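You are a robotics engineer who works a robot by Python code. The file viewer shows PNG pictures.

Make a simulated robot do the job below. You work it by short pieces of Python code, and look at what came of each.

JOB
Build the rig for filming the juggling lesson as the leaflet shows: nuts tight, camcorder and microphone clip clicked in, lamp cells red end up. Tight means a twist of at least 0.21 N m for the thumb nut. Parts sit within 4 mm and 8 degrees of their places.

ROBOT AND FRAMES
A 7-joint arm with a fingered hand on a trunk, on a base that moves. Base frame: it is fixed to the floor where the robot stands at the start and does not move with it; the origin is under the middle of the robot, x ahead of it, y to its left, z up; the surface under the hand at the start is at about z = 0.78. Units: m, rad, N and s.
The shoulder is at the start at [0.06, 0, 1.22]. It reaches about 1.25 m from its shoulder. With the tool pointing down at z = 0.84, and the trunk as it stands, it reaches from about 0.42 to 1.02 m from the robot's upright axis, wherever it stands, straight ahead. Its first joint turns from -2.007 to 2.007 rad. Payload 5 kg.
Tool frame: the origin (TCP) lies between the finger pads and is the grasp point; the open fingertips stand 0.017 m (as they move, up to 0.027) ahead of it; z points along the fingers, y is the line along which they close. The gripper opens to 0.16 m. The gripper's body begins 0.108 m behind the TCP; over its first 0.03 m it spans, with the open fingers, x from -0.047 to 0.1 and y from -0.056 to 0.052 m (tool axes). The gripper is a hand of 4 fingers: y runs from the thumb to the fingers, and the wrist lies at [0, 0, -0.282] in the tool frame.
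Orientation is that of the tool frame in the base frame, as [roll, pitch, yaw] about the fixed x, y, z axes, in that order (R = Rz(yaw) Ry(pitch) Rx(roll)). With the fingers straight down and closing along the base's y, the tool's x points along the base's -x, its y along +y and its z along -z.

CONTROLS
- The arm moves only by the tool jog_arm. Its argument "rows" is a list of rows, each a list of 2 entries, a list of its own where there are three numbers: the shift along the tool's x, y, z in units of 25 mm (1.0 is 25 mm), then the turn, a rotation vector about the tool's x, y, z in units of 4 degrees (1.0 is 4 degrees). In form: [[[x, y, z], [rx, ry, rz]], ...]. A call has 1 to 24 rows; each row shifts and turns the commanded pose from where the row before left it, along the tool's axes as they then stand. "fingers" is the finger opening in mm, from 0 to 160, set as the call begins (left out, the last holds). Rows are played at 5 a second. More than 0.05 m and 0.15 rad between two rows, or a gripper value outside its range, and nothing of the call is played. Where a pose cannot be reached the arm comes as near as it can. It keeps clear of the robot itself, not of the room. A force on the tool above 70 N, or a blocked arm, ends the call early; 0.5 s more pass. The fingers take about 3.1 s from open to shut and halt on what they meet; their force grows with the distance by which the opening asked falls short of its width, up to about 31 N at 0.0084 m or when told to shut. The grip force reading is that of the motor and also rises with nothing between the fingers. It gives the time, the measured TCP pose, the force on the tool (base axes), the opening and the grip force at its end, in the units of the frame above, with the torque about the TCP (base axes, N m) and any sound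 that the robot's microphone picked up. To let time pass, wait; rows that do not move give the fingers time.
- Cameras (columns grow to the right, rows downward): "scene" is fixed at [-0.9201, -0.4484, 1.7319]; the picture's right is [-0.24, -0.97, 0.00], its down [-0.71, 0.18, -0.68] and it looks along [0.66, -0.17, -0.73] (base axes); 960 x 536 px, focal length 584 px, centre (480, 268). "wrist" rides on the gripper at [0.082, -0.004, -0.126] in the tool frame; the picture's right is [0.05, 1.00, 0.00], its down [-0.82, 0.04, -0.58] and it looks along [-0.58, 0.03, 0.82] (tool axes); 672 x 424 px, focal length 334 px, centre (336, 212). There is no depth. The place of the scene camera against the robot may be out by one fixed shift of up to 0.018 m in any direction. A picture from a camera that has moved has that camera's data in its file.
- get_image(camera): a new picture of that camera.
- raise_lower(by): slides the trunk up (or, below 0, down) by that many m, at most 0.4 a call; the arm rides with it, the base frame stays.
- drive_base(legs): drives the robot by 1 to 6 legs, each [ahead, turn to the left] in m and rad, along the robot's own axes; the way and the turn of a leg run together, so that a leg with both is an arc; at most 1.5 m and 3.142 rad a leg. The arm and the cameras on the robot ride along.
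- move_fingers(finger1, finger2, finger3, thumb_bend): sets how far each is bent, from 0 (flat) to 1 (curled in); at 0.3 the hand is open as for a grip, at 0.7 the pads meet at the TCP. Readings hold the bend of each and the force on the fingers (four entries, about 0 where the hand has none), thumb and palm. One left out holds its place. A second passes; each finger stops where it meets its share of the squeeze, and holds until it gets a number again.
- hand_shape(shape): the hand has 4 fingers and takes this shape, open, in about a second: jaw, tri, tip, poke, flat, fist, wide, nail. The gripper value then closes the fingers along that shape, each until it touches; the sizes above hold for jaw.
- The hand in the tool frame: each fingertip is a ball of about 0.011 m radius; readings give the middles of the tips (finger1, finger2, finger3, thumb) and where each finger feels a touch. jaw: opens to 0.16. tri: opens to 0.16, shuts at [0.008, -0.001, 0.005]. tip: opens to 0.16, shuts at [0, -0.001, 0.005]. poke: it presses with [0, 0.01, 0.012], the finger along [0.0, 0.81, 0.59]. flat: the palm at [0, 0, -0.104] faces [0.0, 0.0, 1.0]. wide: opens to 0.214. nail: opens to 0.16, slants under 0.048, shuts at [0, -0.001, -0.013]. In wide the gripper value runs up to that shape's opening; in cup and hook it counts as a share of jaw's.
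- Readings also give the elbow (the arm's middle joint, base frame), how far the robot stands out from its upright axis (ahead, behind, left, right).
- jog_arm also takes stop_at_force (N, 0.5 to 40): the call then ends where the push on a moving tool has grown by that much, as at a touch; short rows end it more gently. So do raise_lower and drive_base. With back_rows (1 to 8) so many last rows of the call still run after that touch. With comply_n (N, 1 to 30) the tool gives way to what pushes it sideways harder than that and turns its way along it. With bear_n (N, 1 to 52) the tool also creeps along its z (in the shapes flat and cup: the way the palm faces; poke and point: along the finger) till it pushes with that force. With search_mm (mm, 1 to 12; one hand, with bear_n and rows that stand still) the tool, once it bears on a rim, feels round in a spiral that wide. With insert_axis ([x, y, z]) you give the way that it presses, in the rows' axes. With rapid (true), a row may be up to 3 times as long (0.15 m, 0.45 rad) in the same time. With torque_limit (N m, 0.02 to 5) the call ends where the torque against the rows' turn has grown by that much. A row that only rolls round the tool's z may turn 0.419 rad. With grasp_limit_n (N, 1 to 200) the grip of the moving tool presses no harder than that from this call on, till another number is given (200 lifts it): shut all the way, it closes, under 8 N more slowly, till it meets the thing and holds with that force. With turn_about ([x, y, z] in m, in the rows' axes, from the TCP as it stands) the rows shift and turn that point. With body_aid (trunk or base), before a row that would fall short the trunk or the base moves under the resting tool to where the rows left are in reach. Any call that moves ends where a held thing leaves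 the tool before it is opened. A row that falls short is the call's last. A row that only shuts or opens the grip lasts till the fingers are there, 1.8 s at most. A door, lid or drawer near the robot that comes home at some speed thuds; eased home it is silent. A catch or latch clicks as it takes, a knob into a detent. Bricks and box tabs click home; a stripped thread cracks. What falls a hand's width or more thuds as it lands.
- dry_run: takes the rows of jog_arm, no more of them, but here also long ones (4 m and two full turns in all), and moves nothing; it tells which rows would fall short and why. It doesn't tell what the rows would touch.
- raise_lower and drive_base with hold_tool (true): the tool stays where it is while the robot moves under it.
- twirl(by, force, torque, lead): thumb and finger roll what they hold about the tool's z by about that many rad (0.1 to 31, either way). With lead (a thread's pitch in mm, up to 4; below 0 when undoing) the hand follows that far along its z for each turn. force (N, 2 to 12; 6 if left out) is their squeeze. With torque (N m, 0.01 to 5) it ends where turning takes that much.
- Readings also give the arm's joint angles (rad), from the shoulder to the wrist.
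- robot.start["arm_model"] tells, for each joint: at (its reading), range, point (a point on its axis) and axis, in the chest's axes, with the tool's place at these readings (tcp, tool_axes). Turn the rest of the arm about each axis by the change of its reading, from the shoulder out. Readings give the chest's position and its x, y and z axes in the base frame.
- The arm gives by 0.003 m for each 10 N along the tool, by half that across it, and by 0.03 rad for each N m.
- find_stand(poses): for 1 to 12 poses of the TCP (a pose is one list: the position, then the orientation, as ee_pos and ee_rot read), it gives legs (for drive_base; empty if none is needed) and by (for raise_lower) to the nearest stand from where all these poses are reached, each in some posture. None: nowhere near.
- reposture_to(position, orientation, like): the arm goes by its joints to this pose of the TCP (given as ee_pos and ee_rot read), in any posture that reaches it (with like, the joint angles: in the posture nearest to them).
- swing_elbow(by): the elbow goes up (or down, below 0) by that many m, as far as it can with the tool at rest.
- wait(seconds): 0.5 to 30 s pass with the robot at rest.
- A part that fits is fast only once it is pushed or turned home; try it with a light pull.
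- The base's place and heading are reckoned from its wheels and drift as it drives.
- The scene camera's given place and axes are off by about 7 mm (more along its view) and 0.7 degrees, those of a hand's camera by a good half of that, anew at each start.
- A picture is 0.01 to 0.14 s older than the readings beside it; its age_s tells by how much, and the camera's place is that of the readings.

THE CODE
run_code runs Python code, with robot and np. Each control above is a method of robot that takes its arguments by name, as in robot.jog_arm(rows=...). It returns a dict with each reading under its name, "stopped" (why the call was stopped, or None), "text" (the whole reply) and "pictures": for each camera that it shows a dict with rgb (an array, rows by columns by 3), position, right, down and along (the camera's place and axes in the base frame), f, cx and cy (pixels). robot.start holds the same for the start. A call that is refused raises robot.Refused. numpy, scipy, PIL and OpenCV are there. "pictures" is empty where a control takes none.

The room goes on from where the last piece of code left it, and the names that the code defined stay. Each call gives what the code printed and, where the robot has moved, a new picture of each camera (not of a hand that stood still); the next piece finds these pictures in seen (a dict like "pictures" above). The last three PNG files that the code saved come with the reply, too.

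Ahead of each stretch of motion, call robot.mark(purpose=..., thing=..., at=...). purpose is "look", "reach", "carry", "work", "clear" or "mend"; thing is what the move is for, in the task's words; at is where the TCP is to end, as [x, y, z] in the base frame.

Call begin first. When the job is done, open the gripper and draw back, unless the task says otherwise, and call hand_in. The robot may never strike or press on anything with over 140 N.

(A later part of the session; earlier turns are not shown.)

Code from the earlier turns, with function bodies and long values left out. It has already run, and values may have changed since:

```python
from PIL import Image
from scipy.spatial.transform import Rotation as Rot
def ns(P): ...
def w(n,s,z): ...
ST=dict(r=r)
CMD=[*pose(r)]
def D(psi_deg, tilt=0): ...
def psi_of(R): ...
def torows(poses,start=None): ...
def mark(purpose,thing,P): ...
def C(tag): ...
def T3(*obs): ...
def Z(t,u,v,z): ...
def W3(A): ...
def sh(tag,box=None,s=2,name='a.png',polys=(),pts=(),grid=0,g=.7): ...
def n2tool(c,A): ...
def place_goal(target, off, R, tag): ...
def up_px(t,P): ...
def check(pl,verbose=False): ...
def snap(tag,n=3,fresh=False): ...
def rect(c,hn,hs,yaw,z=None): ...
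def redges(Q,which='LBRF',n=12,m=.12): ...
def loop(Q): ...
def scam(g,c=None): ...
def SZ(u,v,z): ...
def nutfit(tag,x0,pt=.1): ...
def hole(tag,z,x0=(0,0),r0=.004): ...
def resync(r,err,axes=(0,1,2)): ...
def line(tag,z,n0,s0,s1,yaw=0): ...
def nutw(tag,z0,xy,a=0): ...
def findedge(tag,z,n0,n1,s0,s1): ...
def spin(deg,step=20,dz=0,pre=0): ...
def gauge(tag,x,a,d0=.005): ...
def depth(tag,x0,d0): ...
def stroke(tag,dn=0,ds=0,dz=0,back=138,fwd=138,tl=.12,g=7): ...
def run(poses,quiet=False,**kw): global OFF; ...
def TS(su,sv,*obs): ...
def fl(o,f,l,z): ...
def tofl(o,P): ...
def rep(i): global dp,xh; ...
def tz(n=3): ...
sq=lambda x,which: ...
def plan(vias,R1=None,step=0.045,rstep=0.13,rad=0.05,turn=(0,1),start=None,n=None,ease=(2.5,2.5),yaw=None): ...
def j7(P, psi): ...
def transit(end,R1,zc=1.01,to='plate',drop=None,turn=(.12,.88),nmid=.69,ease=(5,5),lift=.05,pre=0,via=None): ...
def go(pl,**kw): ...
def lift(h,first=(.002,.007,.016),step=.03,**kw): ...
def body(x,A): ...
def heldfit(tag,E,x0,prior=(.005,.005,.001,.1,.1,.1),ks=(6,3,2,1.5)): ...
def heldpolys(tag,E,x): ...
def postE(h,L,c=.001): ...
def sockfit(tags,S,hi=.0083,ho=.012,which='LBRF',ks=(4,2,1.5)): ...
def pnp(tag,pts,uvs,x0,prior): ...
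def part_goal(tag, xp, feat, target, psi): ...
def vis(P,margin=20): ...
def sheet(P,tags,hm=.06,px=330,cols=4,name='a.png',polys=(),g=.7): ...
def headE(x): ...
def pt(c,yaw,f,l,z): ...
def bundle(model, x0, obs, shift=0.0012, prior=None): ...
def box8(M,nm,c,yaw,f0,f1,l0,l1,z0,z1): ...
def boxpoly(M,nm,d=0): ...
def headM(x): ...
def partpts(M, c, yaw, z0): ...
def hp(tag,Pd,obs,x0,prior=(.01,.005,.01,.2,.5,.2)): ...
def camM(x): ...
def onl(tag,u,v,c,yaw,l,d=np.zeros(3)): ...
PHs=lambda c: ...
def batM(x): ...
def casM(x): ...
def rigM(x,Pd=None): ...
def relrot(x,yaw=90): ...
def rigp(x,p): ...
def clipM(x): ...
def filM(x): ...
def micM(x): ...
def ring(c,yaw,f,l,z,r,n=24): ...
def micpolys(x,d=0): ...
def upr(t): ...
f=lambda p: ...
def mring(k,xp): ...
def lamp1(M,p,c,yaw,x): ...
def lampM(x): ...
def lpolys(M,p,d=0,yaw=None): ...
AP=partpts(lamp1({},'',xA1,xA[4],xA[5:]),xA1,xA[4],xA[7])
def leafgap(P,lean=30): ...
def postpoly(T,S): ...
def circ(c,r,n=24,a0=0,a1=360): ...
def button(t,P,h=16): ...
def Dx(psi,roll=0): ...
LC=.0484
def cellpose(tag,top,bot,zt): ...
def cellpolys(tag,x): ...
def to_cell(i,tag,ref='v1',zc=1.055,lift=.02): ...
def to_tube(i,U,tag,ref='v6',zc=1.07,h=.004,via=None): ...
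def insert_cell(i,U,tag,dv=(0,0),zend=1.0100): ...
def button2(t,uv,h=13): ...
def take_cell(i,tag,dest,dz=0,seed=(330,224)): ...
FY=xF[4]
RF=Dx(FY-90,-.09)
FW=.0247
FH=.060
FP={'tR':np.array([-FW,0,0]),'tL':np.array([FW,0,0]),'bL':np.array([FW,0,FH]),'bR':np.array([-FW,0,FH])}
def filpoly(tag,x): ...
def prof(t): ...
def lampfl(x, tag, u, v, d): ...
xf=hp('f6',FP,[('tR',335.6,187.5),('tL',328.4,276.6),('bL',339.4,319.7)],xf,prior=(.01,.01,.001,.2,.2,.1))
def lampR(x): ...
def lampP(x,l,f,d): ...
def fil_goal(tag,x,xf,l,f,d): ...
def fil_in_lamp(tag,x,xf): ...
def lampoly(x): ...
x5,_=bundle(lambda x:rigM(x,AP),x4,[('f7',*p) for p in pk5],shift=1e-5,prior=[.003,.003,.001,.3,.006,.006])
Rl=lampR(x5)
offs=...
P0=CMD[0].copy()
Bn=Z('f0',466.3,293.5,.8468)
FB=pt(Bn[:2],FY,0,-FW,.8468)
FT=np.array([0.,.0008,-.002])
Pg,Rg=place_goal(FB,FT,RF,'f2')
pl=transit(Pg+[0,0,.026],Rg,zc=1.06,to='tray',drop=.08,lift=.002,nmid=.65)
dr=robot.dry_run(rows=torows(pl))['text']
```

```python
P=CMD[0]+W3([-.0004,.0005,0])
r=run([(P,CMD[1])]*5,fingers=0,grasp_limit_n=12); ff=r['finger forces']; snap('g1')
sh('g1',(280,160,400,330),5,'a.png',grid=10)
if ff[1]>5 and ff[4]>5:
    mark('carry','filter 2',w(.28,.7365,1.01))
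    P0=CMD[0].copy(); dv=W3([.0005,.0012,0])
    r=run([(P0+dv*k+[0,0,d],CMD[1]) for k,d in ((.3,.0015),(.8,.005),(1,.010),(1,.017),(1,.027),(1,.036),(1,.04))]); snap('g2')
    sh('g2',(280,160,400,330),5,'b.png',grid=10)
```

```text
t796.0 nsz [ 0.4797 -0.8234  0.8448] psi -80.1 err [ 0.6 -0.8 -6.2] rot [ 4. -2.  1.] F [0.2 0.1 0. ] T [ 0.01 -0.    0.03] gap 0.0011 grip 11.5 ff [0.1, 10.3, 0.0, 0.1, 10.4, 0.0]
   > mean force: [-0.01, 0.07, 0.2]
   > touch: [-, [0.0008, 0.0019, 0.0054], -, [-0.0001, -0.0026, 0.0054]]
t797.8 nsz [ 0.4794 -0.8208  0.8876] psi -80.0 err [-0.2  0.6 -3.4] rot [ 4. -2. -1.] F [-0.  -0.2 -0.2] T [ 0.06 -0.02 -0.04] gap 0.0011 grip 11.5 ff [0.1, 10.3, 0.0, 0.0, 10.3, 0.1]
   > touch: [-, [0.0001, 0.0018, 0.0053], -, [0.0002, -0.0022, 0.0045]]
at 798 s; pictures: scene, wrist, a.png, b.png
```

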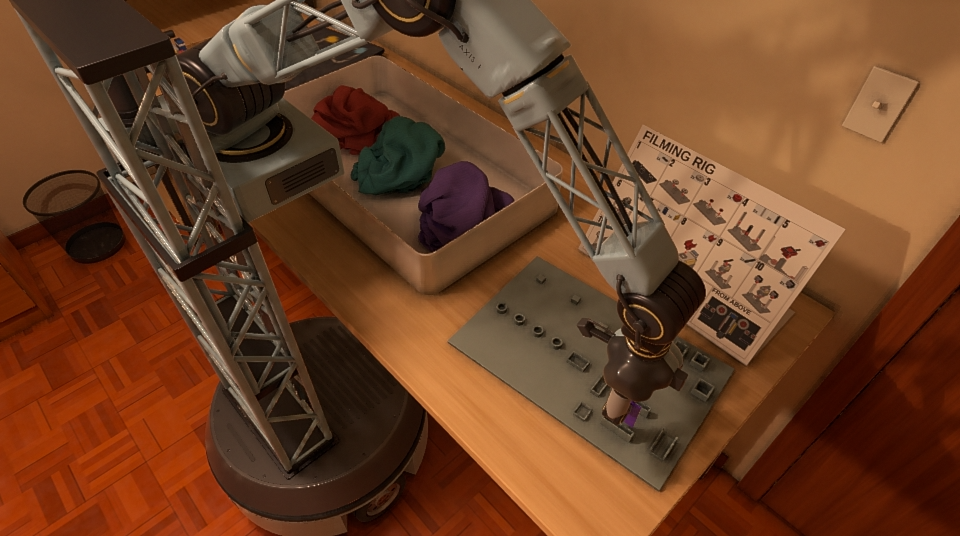

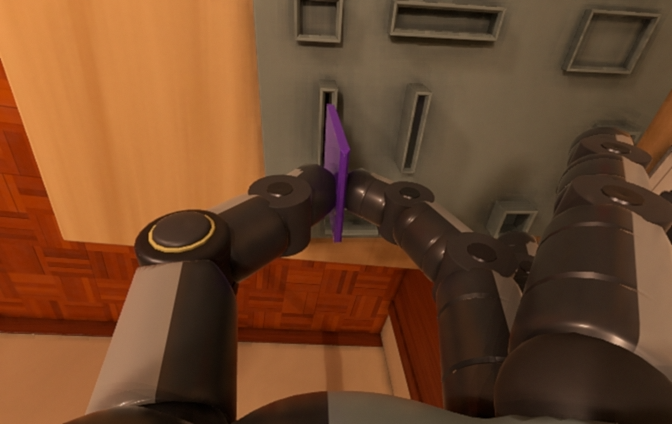

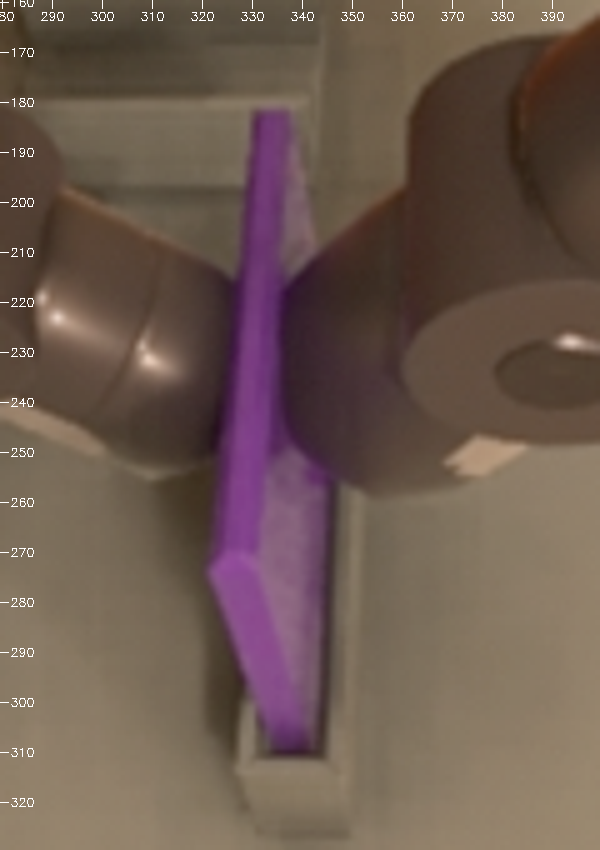

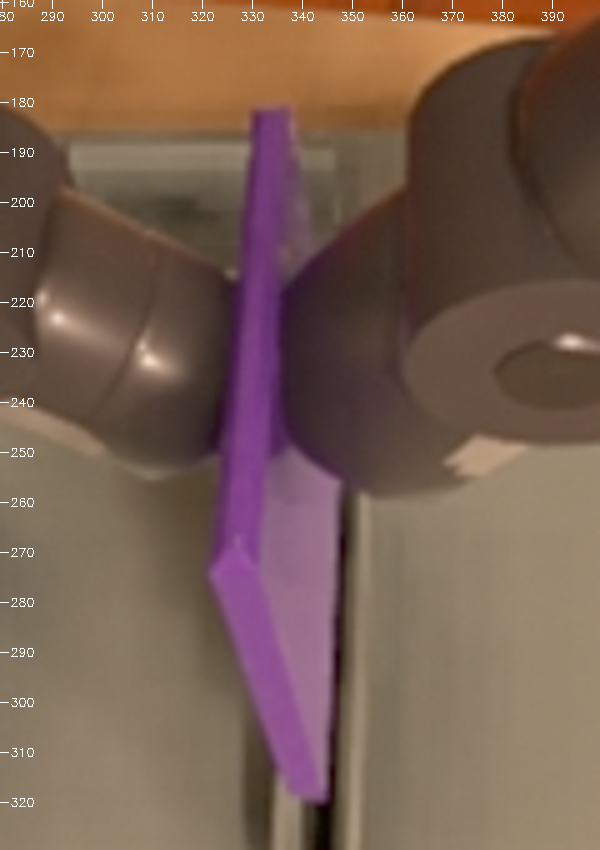

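```python
xg=hp('g2',FP,[('tR',334.0,181.2),('tL',326.5,272),('bL',341.3,320)],[0,0,-.002,.1,0,0],prior=(.01,.01,.002,.2,.2,.1))
xL=np.array([.3005,.735,.9886,1.6,.025,0])
Pg,Rg=fil_goal('f7',xL,xg,0,-.022,-.012)
pl=transit(Pg,Rg,zc=1.11,to='plate',drop=.035,lift=.02,nmid=.66)
for P,R in pl[12:]: print(np.round(ns(P),3),round(psi_of(R)))
dr=robot.dry_run(rows=torows(pl))['text']; print(dr[:100])
if 'every row is in reach' in dr:
    mark('carry','filter 2',Pg-[0,0,.048])
    r=go(pl); snap('g3')
    sh('g3',(250,170,400,390),4.5,'a.png',grid=10,g=.55,polys=filpoly('g3',xg)+lampoly(xL))
    sh('g3',(265,245,365,365),8,'b.png',grid=10,g=.55)
```

```text
pnp [ 0.0008  0.0019 -0.0025  0.122   0.0164 -0.0021] [-0. -0. -0.  0.  0.  0.]
yaw -9, j7 -92 -> 86
[0.655 0.026 1.115] -85
[0.64  0.121 1.115] -86
[0.612 0.214 1.114] -86
[0.572 0.303 1.114] -87
[0.522 0.386 1.113] -87
[0.467 0.465 1.112] -88
[0.411 0.544 1.112] -89
[0.358 0.62  1.111] -89
[0.316 0.679 1.111] -89
[0.286 0.722 1.106] -89
[0.278 0.735 1.077] -89
[0.278 0.735 1.063] -89
every row is in reach
fingertips at the last pose, as now bent (base frame): [[0.857, 0.03, 1.069], 
t804.4 nsz [0.2812 0.7346 1.0565] psi -88.7 err [ 3.5  0.  -6.1] rot [ 0.  2. -1.] F [-0.4  0.9 -0.4] T [ 0.01  0.03 -0.01] gap 0.0009 grip 11.9 ff [0.1, 9.4, 0.1, 0.0, 9.4, 0.0]
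   > touch: [-, [-0.0002, 0.0027, 0.0047], -, [-0.0006, -0.0017, 0.0046]]
   joints [-1.232, 0.911, 0.524, 1.208, -0.548, 1.176, 1.838]
at 804 s; pictures: scene, wrist, a.png, b.png
```

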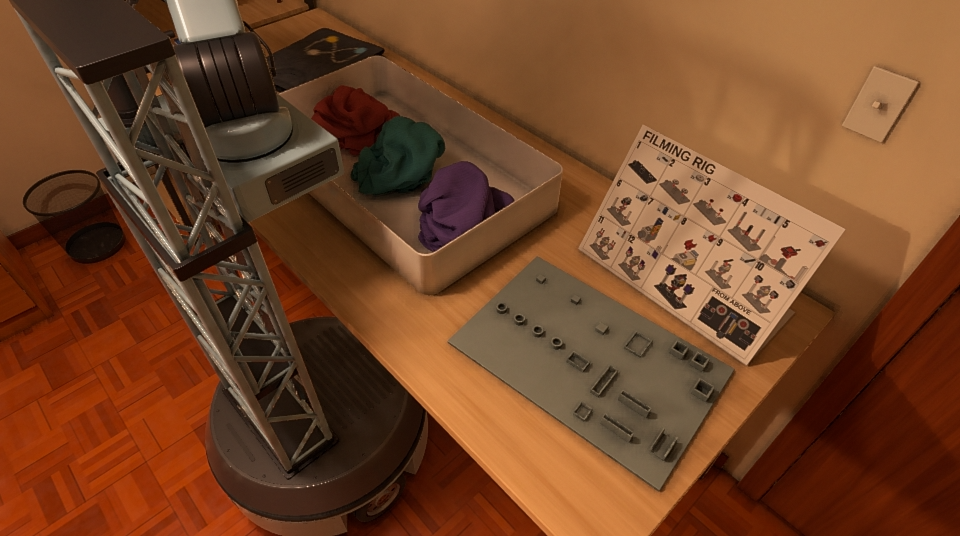

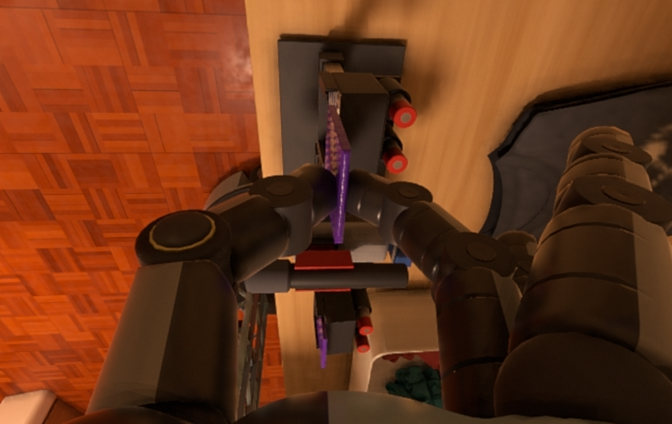

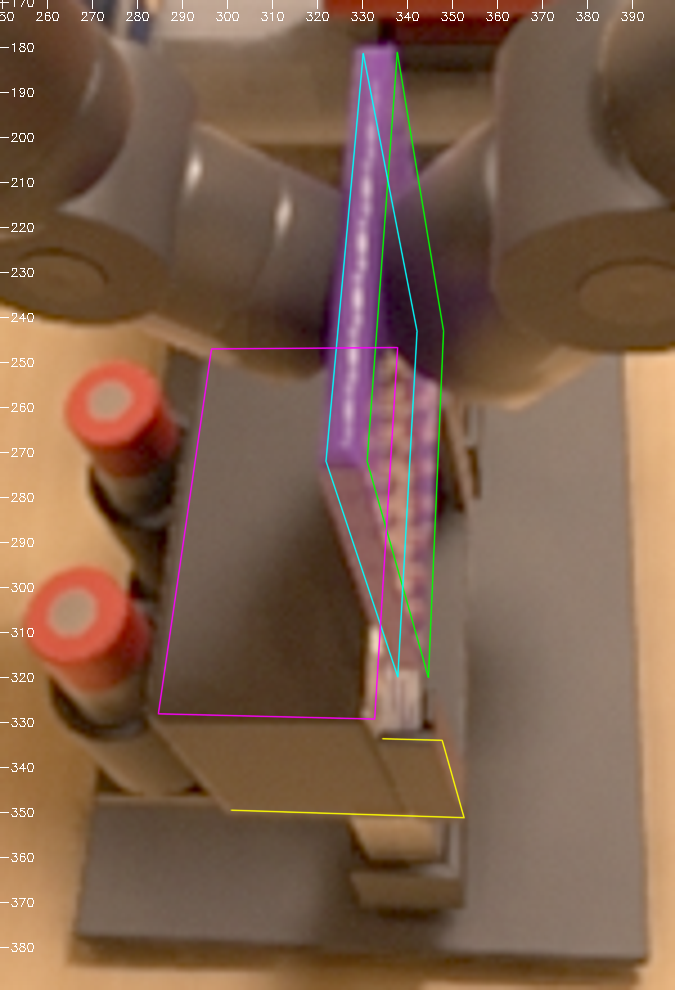

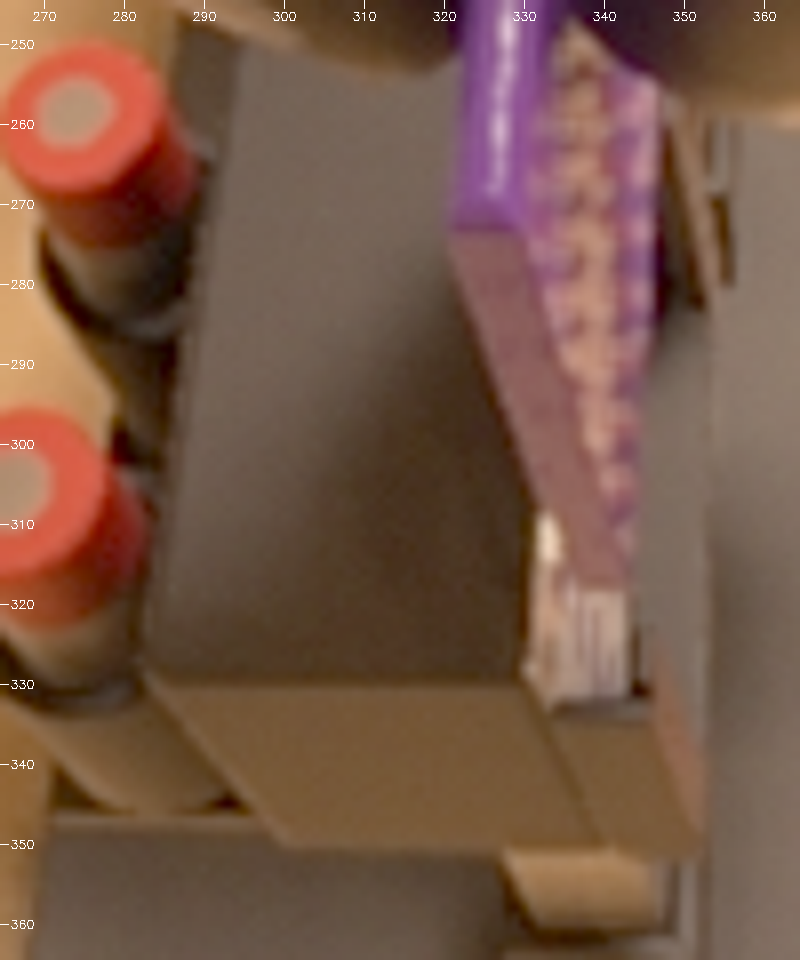

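```python
xg=hp('g3',FP,[('tR',332.6,179.4),('tL',325.5,271.5),('bL',340.0,318.2)],xg,prior=(.01,.01,.001,.2,.2,.1))
pk6=[('yBL1',282.2,329.2),('yFL1',330.3,330.2),('yBL0',300,350.7),('yFL0',340.3,351.2),('rFL0',352.3,351.8),('rFL1',346,334.2),('yBR1',294.7,247.3)]
x6,_=bundle(lambda x:rigM(x,AP),xL,[('g3',*p) for p in pk6],shift=1e-5,prior=[.01,.01,.001,3,.05,.02])
print(fil_in_lamp('g3',x6,xg))
Pg,Rg=fil_goal('g3',x6,xg,0,-.0190,.0035); print(ns(Pg-CMD[0]),Rot.from_matrix(CMD[1].T@Rg).as_rotvec())
Pg=Pg+W3([.0007,0,0])
mark('carry','filter 2',Pg-[0,0,.034])
r=run(plan([Pg+[0,0,.008],Pg],Rg,step=.007,rad=.006,ease=(1.5,2.5),turn=(0,.7))); snap('g4')
print(fil_in_lamp('g4',x6,xg))
sh('g4',(265,225,365,355),7,'a.png',grid=10,g=.55,polys=filpoly('g4',xg)+lampoly(x6))
sh('g4',(275,300,360,352),11,'b.png',grid=5,g=.55)
```

```text
pnp [ 0.0007  0.0024 -0.0032  0.1159  0.0025 -0.0071] [-0.  -0.3  0.   0.1 -0.   0.1]
x [ 0.3017  0.7356  0.9891  1.6501  0.0428 -0.0003] 
sd [0.0002 0.0003 0.0007 0.2986 0.0057 0.0052] 
shifts {'g3': [0.0, 0.0, 0.0]} rms px 0.22
[[ 24.  -20.9 -10.2]
 [-25.3 -20.9 -11. ]
 [ 25.  -22.3 -70.1]
 [-24.4 -22.2 -71. ]]
[ 0.0026 -0.0002 -0.0141] [0.0222 0.016  0.0028]
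t805.2 nsz [0.2813 0.7348 1.0431] psi -88.7 err [ 0.4  0.4 -5.4] rot [ 4.  3. -3.] F [-1.4  0.2  0. ] T [-0.02  0.    0.  ] gap 0.0009 grip 12.3 ff [0.1, 9.4, 0.0, 0.0, 9.5, 0.0]
   > touch: [-, [-0.0001, 0.0014, 0.0046], -, [0.0002, -0.0018, 0.004]]
[[ 24.9 -21.1   3.2]
 [-24.5 -21.    3.3]
 [ 24.8 -20.9 -56.8]
 [-24.6 -20.9 -56.7]]
at 805 s; pictures: scene, wrist, a.png, b.png
```

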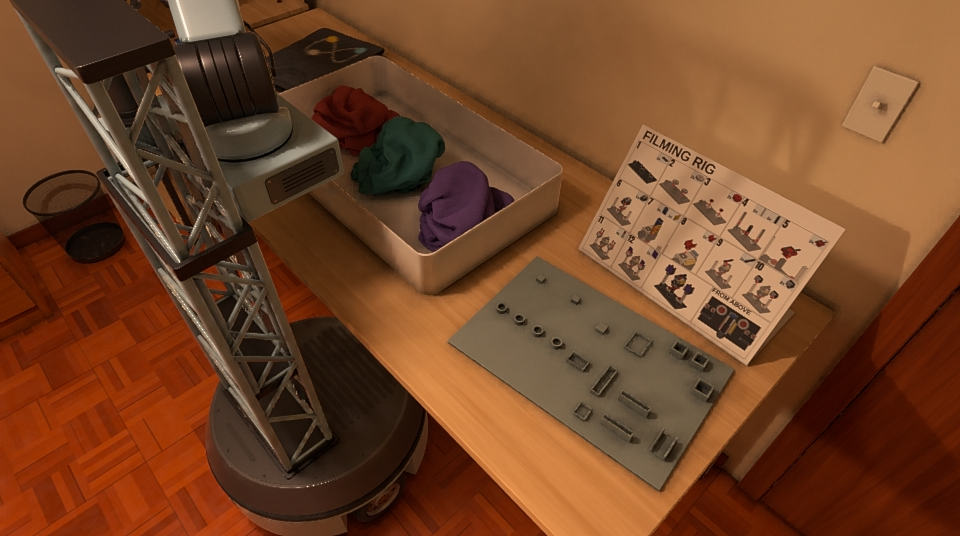

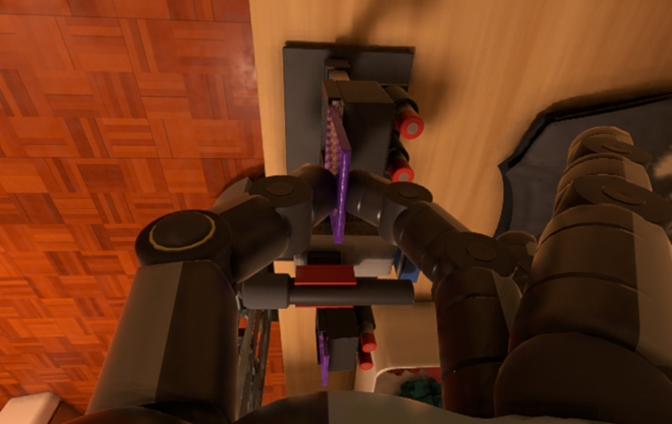

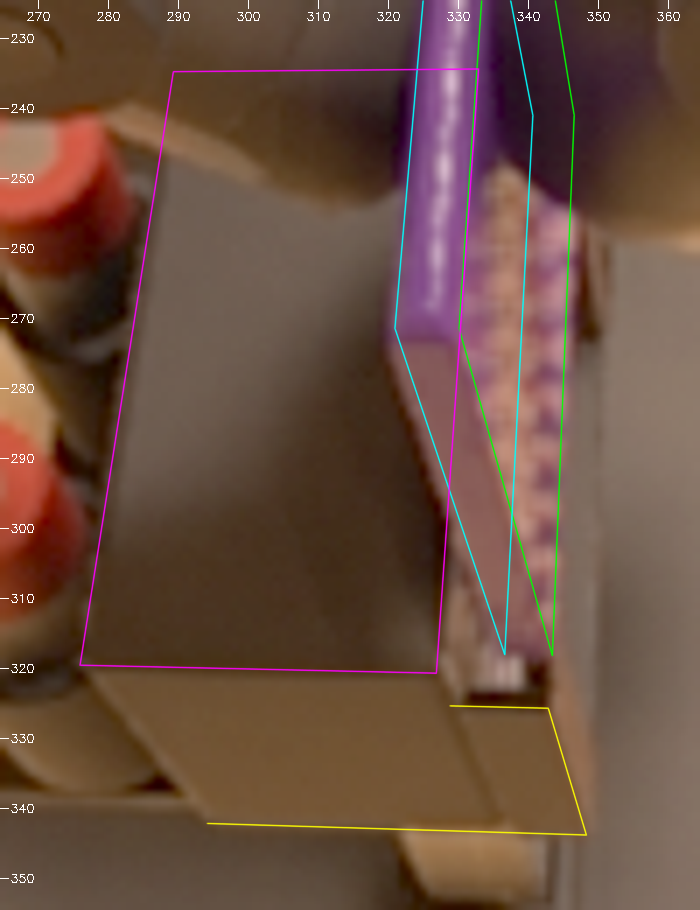

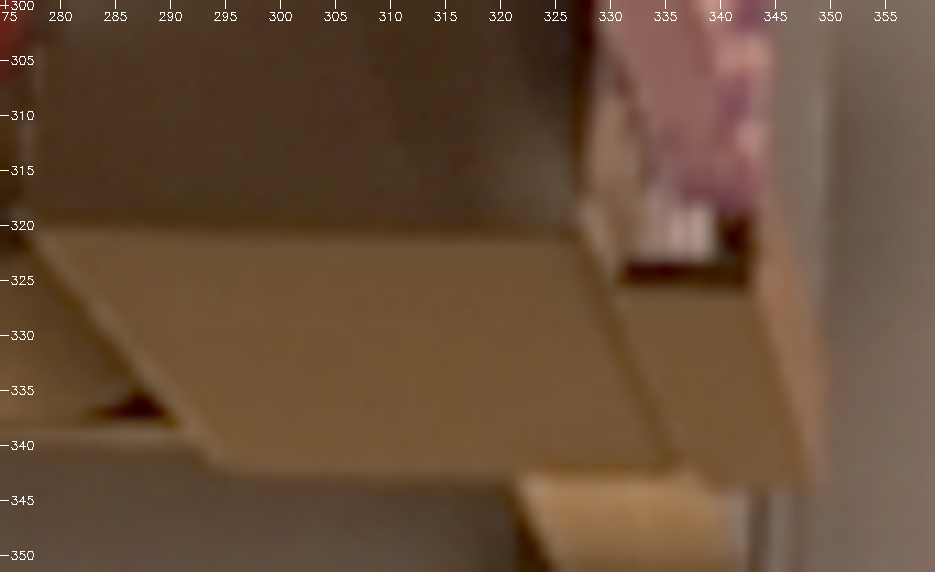

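```python
Rl=lampR(x6); P0=CMD[0].copy()
offs=[(0,.0015,.0003),(-.0001,.0028,.001),(-.0002,.0029,.003)]+[(-.0002,.0029,d) for d in (.006,.010,.015,.020,.025,.029,.0315,.0325)]
mark('carry','filter 2',P0+Rl@np.array(offs[-1]))
r=run([(P0+Rl@np.array(o),CMD[1]) for o in offs],stop_at_force=2.5); snap('g5')
print(fil_in_lamp('g5',x6,xg))
sh('g5',(255,170,385,335),6,'a.png',grid=10,g=.55,polys=filpoly('g5',xg)+lampoly(x6))
```

```text
t808.2 nsz [0.283  0.7314 1.0109] psi -88.7 err [ 0.6 -2.9 -5. ] rot [ 4.  3. -3.] F [0.1 0.2 0.2] T [ 0.01 -0.04 -0.01] gap 0.0009 grip 12.3 ff [0.1, 9.5, 0.0, 0.1, 9.3, 0.1]
   > touch: [-, [-0.0001, 0.0018, 0.0049], -, [0.0002, -0.0019, 0.0055]]
[[ 22.3 -18.8  35.4]
 [-27.1 -18.8  35.4]
 [ 22.2 -18.7 -24.6]
 [-27.2 -18.7 -24.6]]
at 808 s; pictures: scene, wrist, a.png
```

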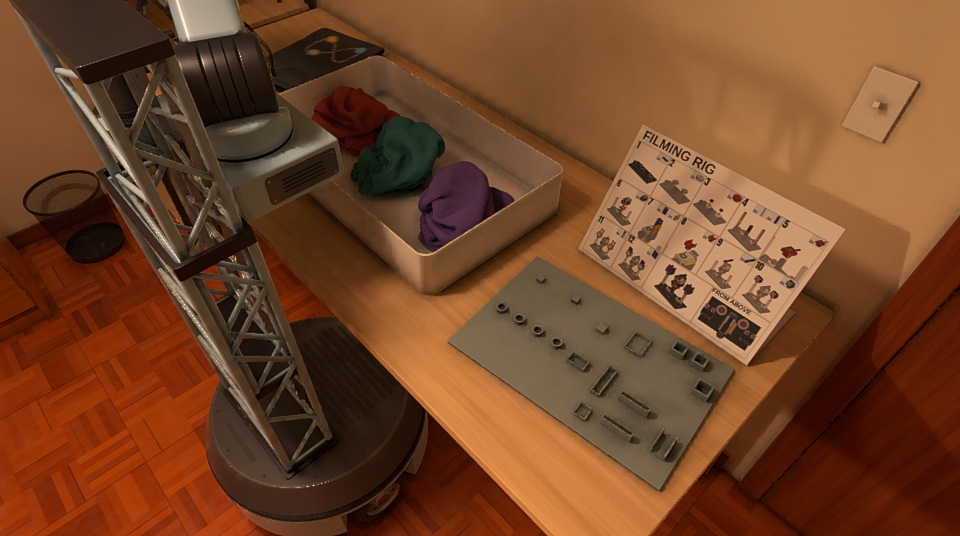

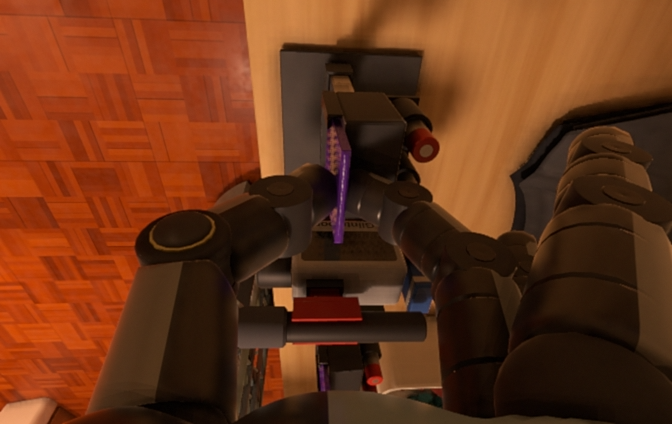

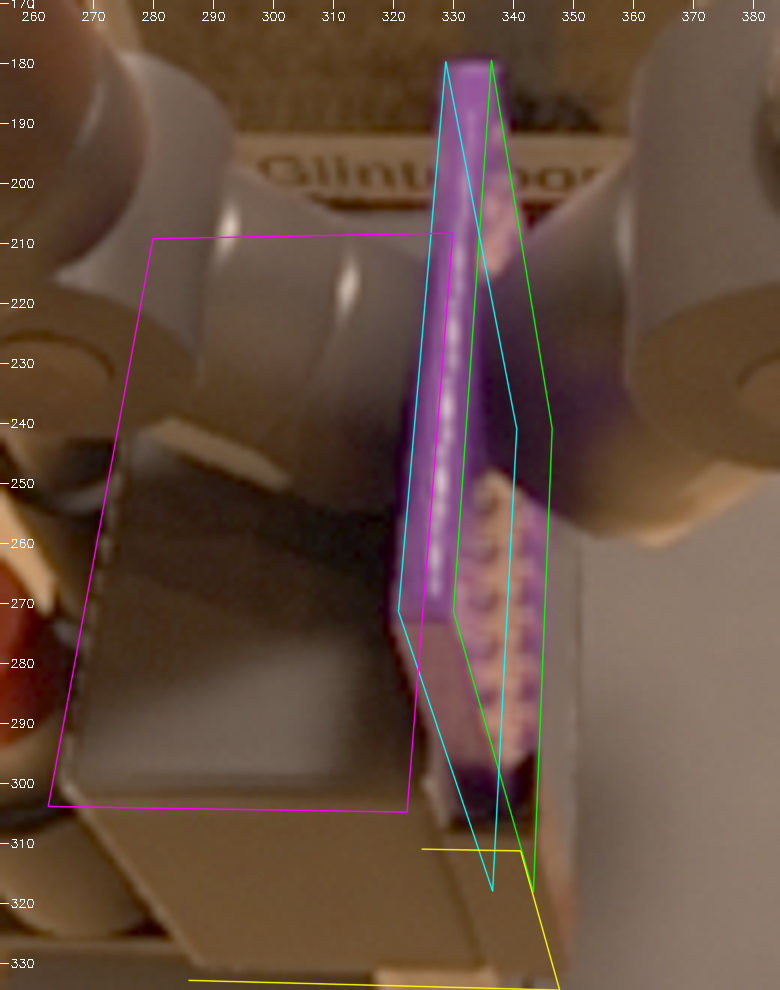

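```python
mark('clear','filter 2',CMD[0]+[0,0,.03])
P0=CMD[0].copy()
r=run([(P0+[0,0,d],CMD[1]) for d in (.0004,.0004,.001,.004,.012,.022,.03)],fingers=18); snap('g6')
sh('g6',(255,205,385,355),6,'a.png',grid=10,g=.55,polys=lampoly(x6)+[[lampP(x6,-FW,-.0182,.0455-FH),lampP(x6,FW,-.0182,.0455-FH)]])
```

```text
t811.1 nsz [0.2831 0.7325 1.0401] psi -88.7 err [ 0.7 -1.8 -5.8] rot [ 4.  3. -3.] F [ 0.7 -0.2  0.5] T [-0.   -0.01 -0.02] gap 0.0192 grip 0.0 ff [0.0, 0.0, 0.0, 0.1, 0.0, 0.0]
at 811 s; pictures: scene, wrist, a.png
```

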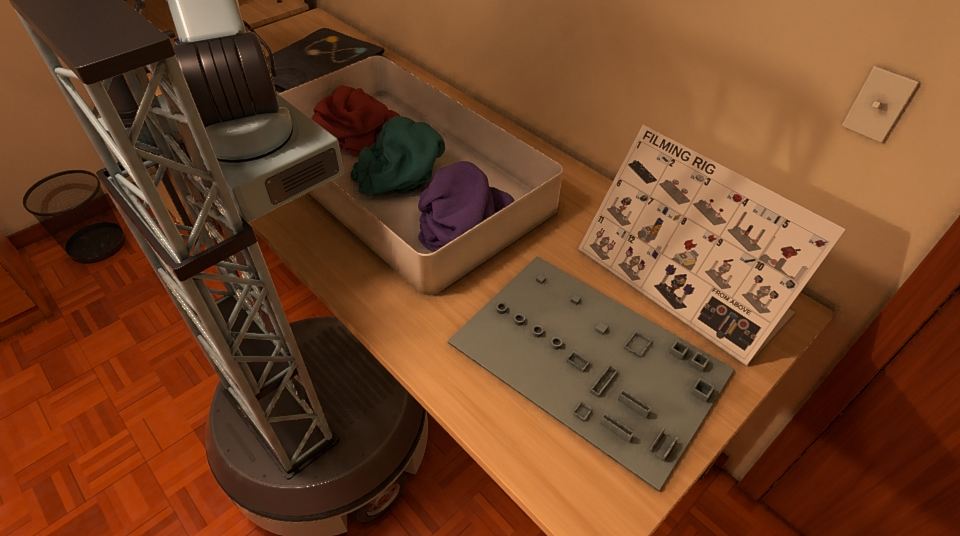

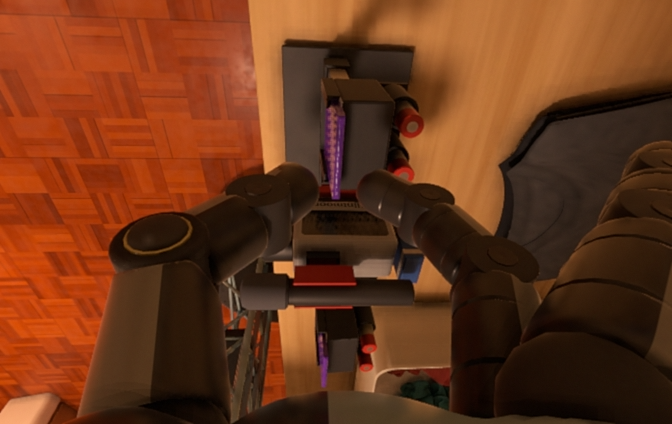

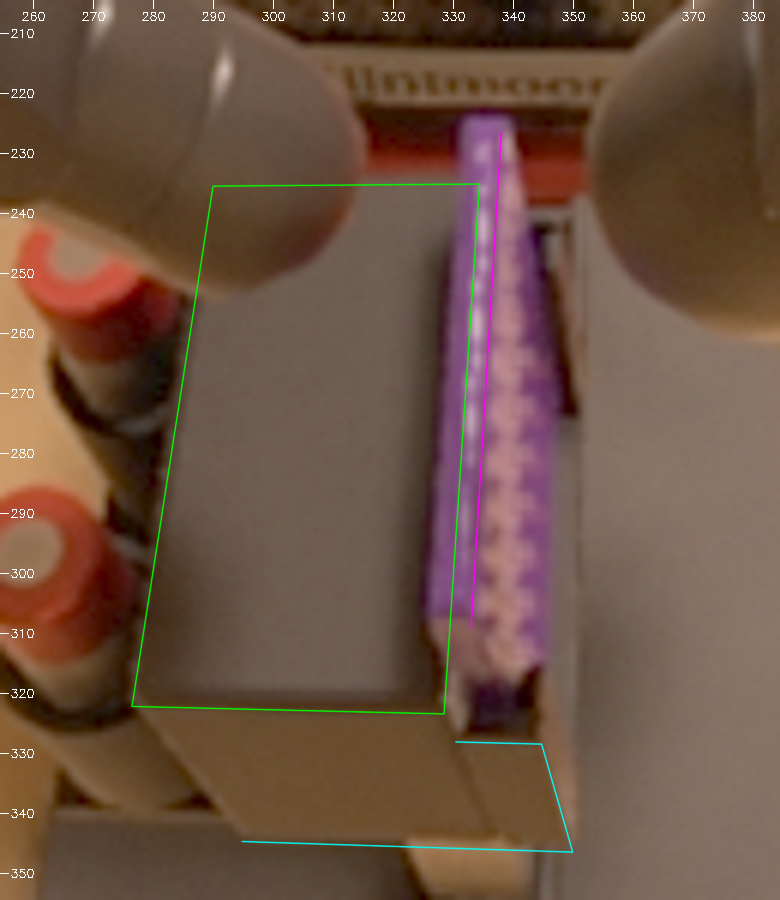

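```python
Pe=w(.15,.745,1.13); Re=D(-88)
pl=plan([CMD[0]+[0,0,.06],Pe],Re,step=.025,rad=.05,ease=(2.5,3))
dr=robot.dry_run(rows=torows(pl))['text']; print(len(pl),dr[:60])
if 'every row is in reach' in dr:
    mark('clear','filming rig',Pe)
    r=run(pl,fingers=160,grasp_limit_n=200); ST['r']=robot.wait(seconds=2.5); snap('z0')
    sh('z0',(40,100,400,424),3,'a.png',grid=20,g=.55)
```

```text
10 every row is in reach
fingertips at the last pose, as now be
t813.5 nsz [0.1495 0.743  1.1237] psi -88.2 err [-0.5 -2.  -6.3] rot [-1.  2.  3.] F [-0.2  0.1  0.6] T [-0.01  0.    0.03] gap 0.1596 grip 0.0 ff [0.0, 0.0, 0.0, 0.0, 0.0, 0.0]
at 816 s; pictures: scene, wrist, a.png
```

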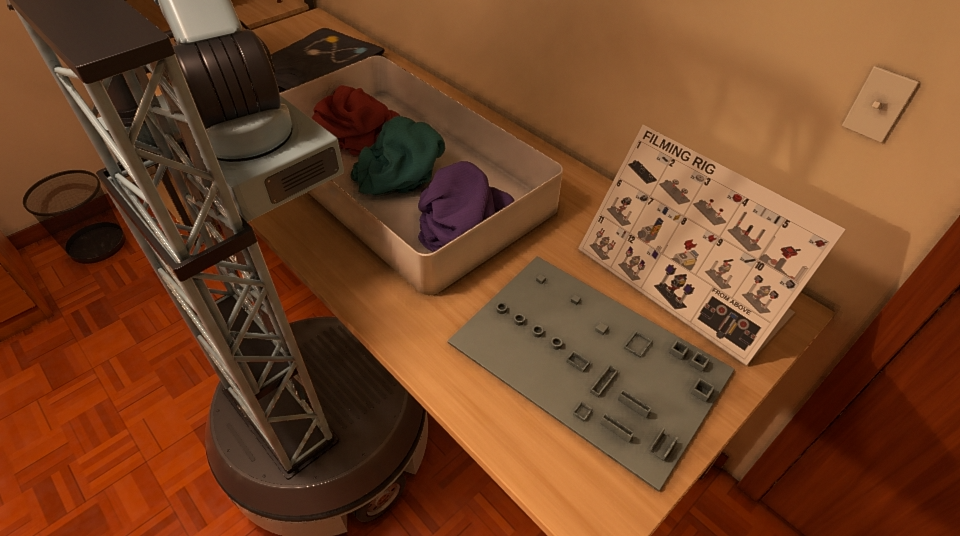

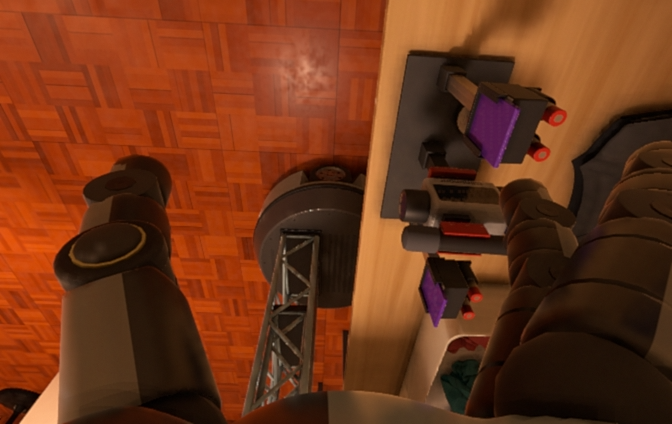

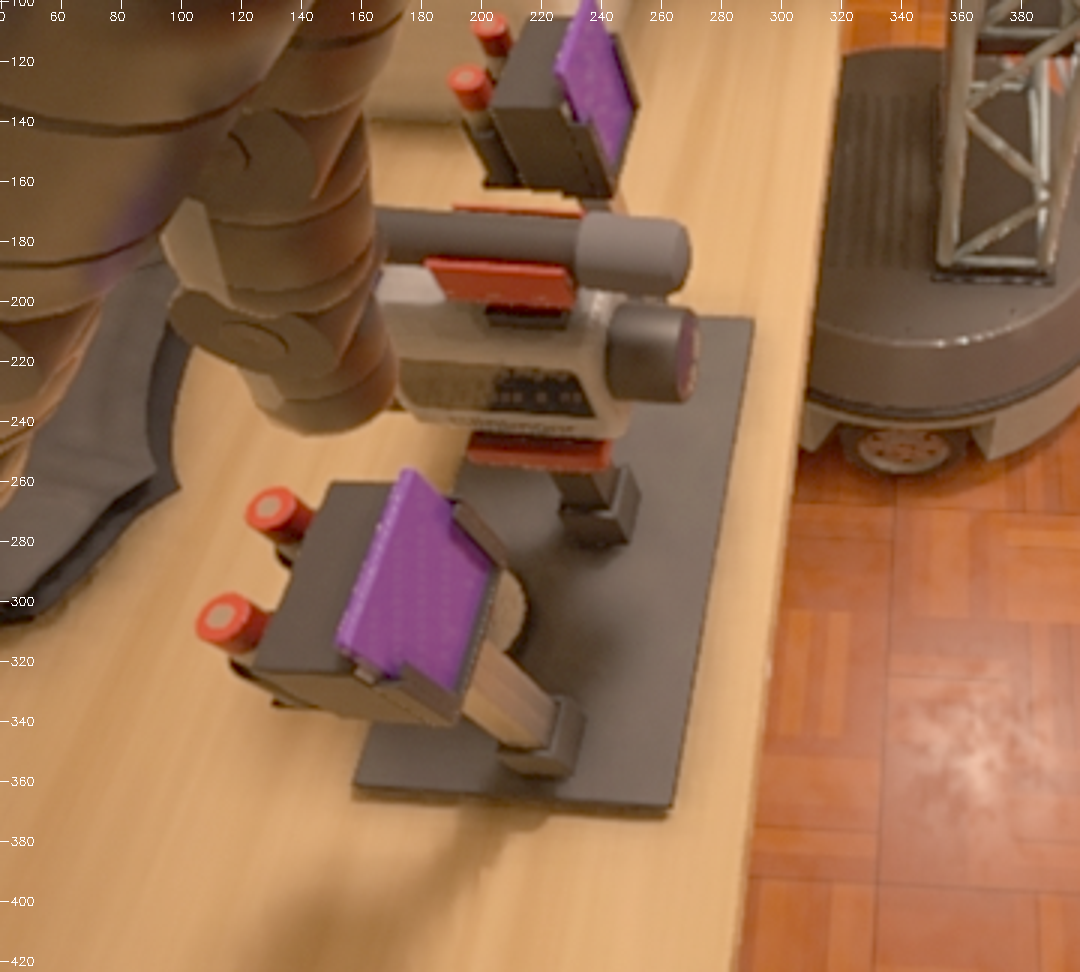

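```python
def seated(x):
    L=lambda pts:np.array([lampP(x,*p) for p in pts]); t=.0455-FH
    return lampoly(x)+[L([(-FW,-.0201,t),(FW,-.0201,t),(FW,-.0201,.0455),(-FW,-.0201,.0455),(-FW,-.0201,t)])]
sh('z0',(95,245,225,350),8,'a.png',grid=10,g=.55,polys=seated(x6))
sh('z0',(175,85,265,175),10,'b.png',grid=10,g=.55,polys=seated(x5))
sh('g6',(280,20,380,125),9,'c.png',grid=10,g=.55,polys=seated(x5))
```

```text
at 816 s; pictures: a.png, b.png, c.png
```

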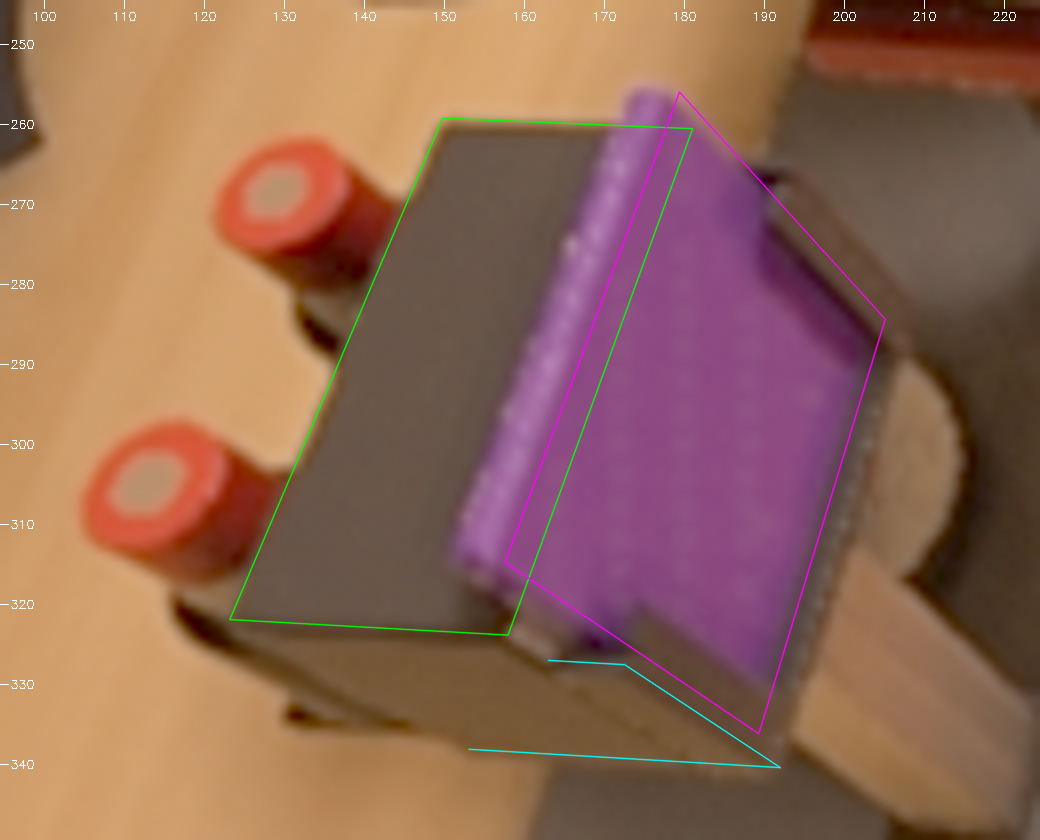

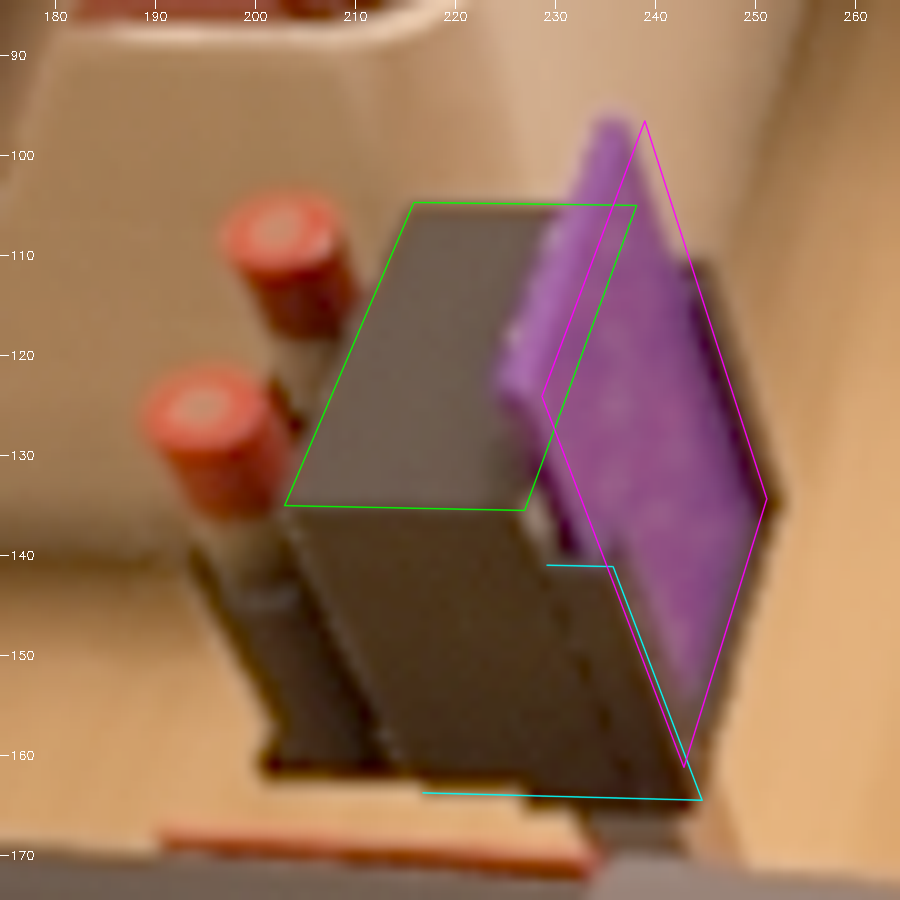

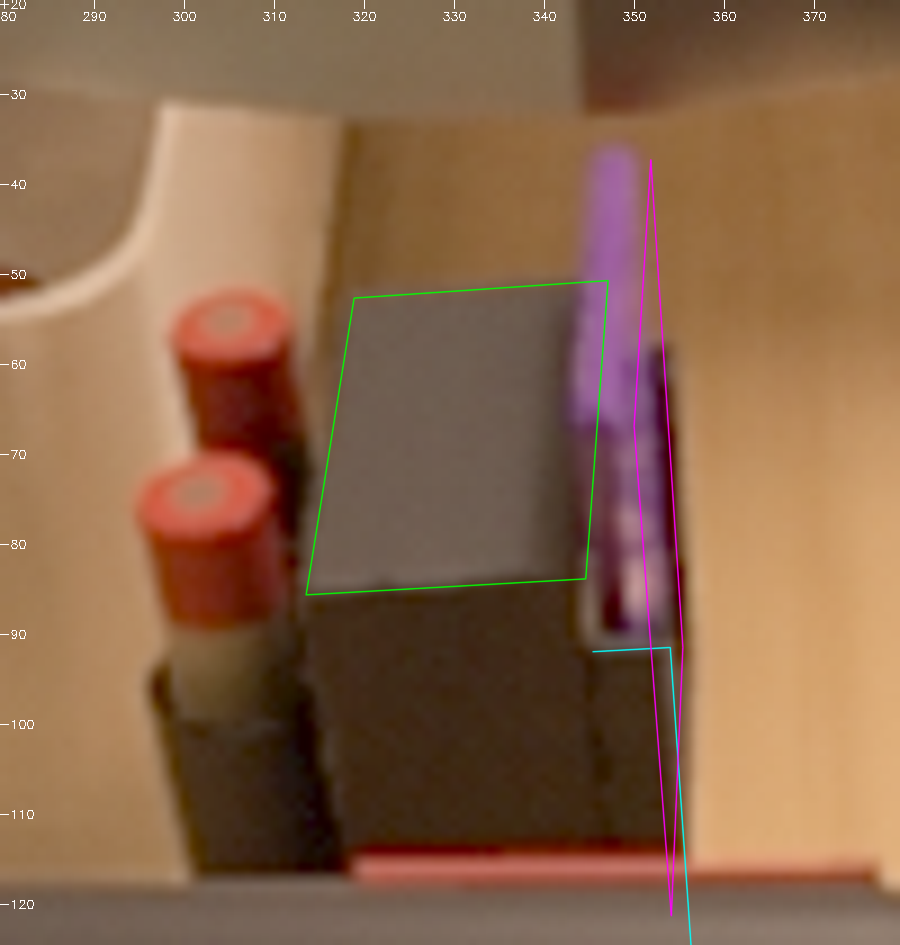

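```python
for nm,x,ob in [('R inner',x5,[('z0',195,125.3),('g6',301.5,74.3),('f6',259,312.3),('f9',259.7,289.2)]),('R outer',x5,[('z0',202.3,107.3),('g6',304.8,55.3),('f6',267.7,266),('f7',274.3,251)]),('L outer',x6,[('z0',112.8,304.8),('g3',265.5,305.3),('g6',259.8,295.5)]),('L inner',x6,[('z0',128.8,268.3),('g3',273.8,258.3)])]:
    P,e=T3(*ob); print(nm,np.round(P,4),np.round(e,1) if np.ndim(e) else round(float(e),4),'in lamp (l,f,d) mm',np.round(lampR(x).T@W3(P-x[:3])*1e3,1))
print('nominal: l +-15.7, f 25.1, d',round((.0455-LC)*1e3,1))
P,e=T3(('z0',154.5,313.8),('g6',329.8,306.3)); print('L filter',np.round(lampR(x6).T@W3(P-x6[:3])*1e3,1))
P,e=T3(('z0',226,123.8),('g6',345.5,66.3),('f9',331.3,299)); print('R filter',np.round(lampR(x5).T@W3(P-x5[:3])*1e3,1),'nominal 24.7 -18.2 -14.5')
im=robot.get_image(camera='scene')['pictures']['scene']['rgb']
Image.fromarray(im).crop((570,110,860,370)).resize((1160,1040),Image.BICUBIC).save('a.png')
```

```text
R inner [0.3338 0.5351 0.9906] [[-0.6  0.3]
 [-0.4 -0.4]
 [ 0.2 -0.9]
 [ 1.5  0.6]] in lamp (l,f,d) mm [14.2 26.2 -3.2]
R outer [0.3352 0.5032 0.9912] [[-0.6  0.1]
 [-0.1 -0.1]
 [ 0.7 -1.1]
 [ 0.5  0.9]] in lamp (l,f,d) mm [-17.8  26.8  -3.6]
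L outer [0.3259 0.7521 0.9948] [[-0.   0.9]
 [-0.7 -0. ]
 [ 0.6 -1.2]] in lamp (l,f,d) mm [15.8 24.3 -6.7]
L inner [0.3275 0.7207 0.9943] [[ 0.1  0.4]
 [-0.1 -0.5]] in lamp (l,f,d) mm [-15.7  25.1  -6.3]
nominal: l +-15.7, f 25.1, d -2.9
L filter [ 23.2 -16.3 -13. ]
R filter [ 23.1 -16.6 -14. ] nominal 24.7 -18.2 -14.5
at 816 s; pictures: a.png
```

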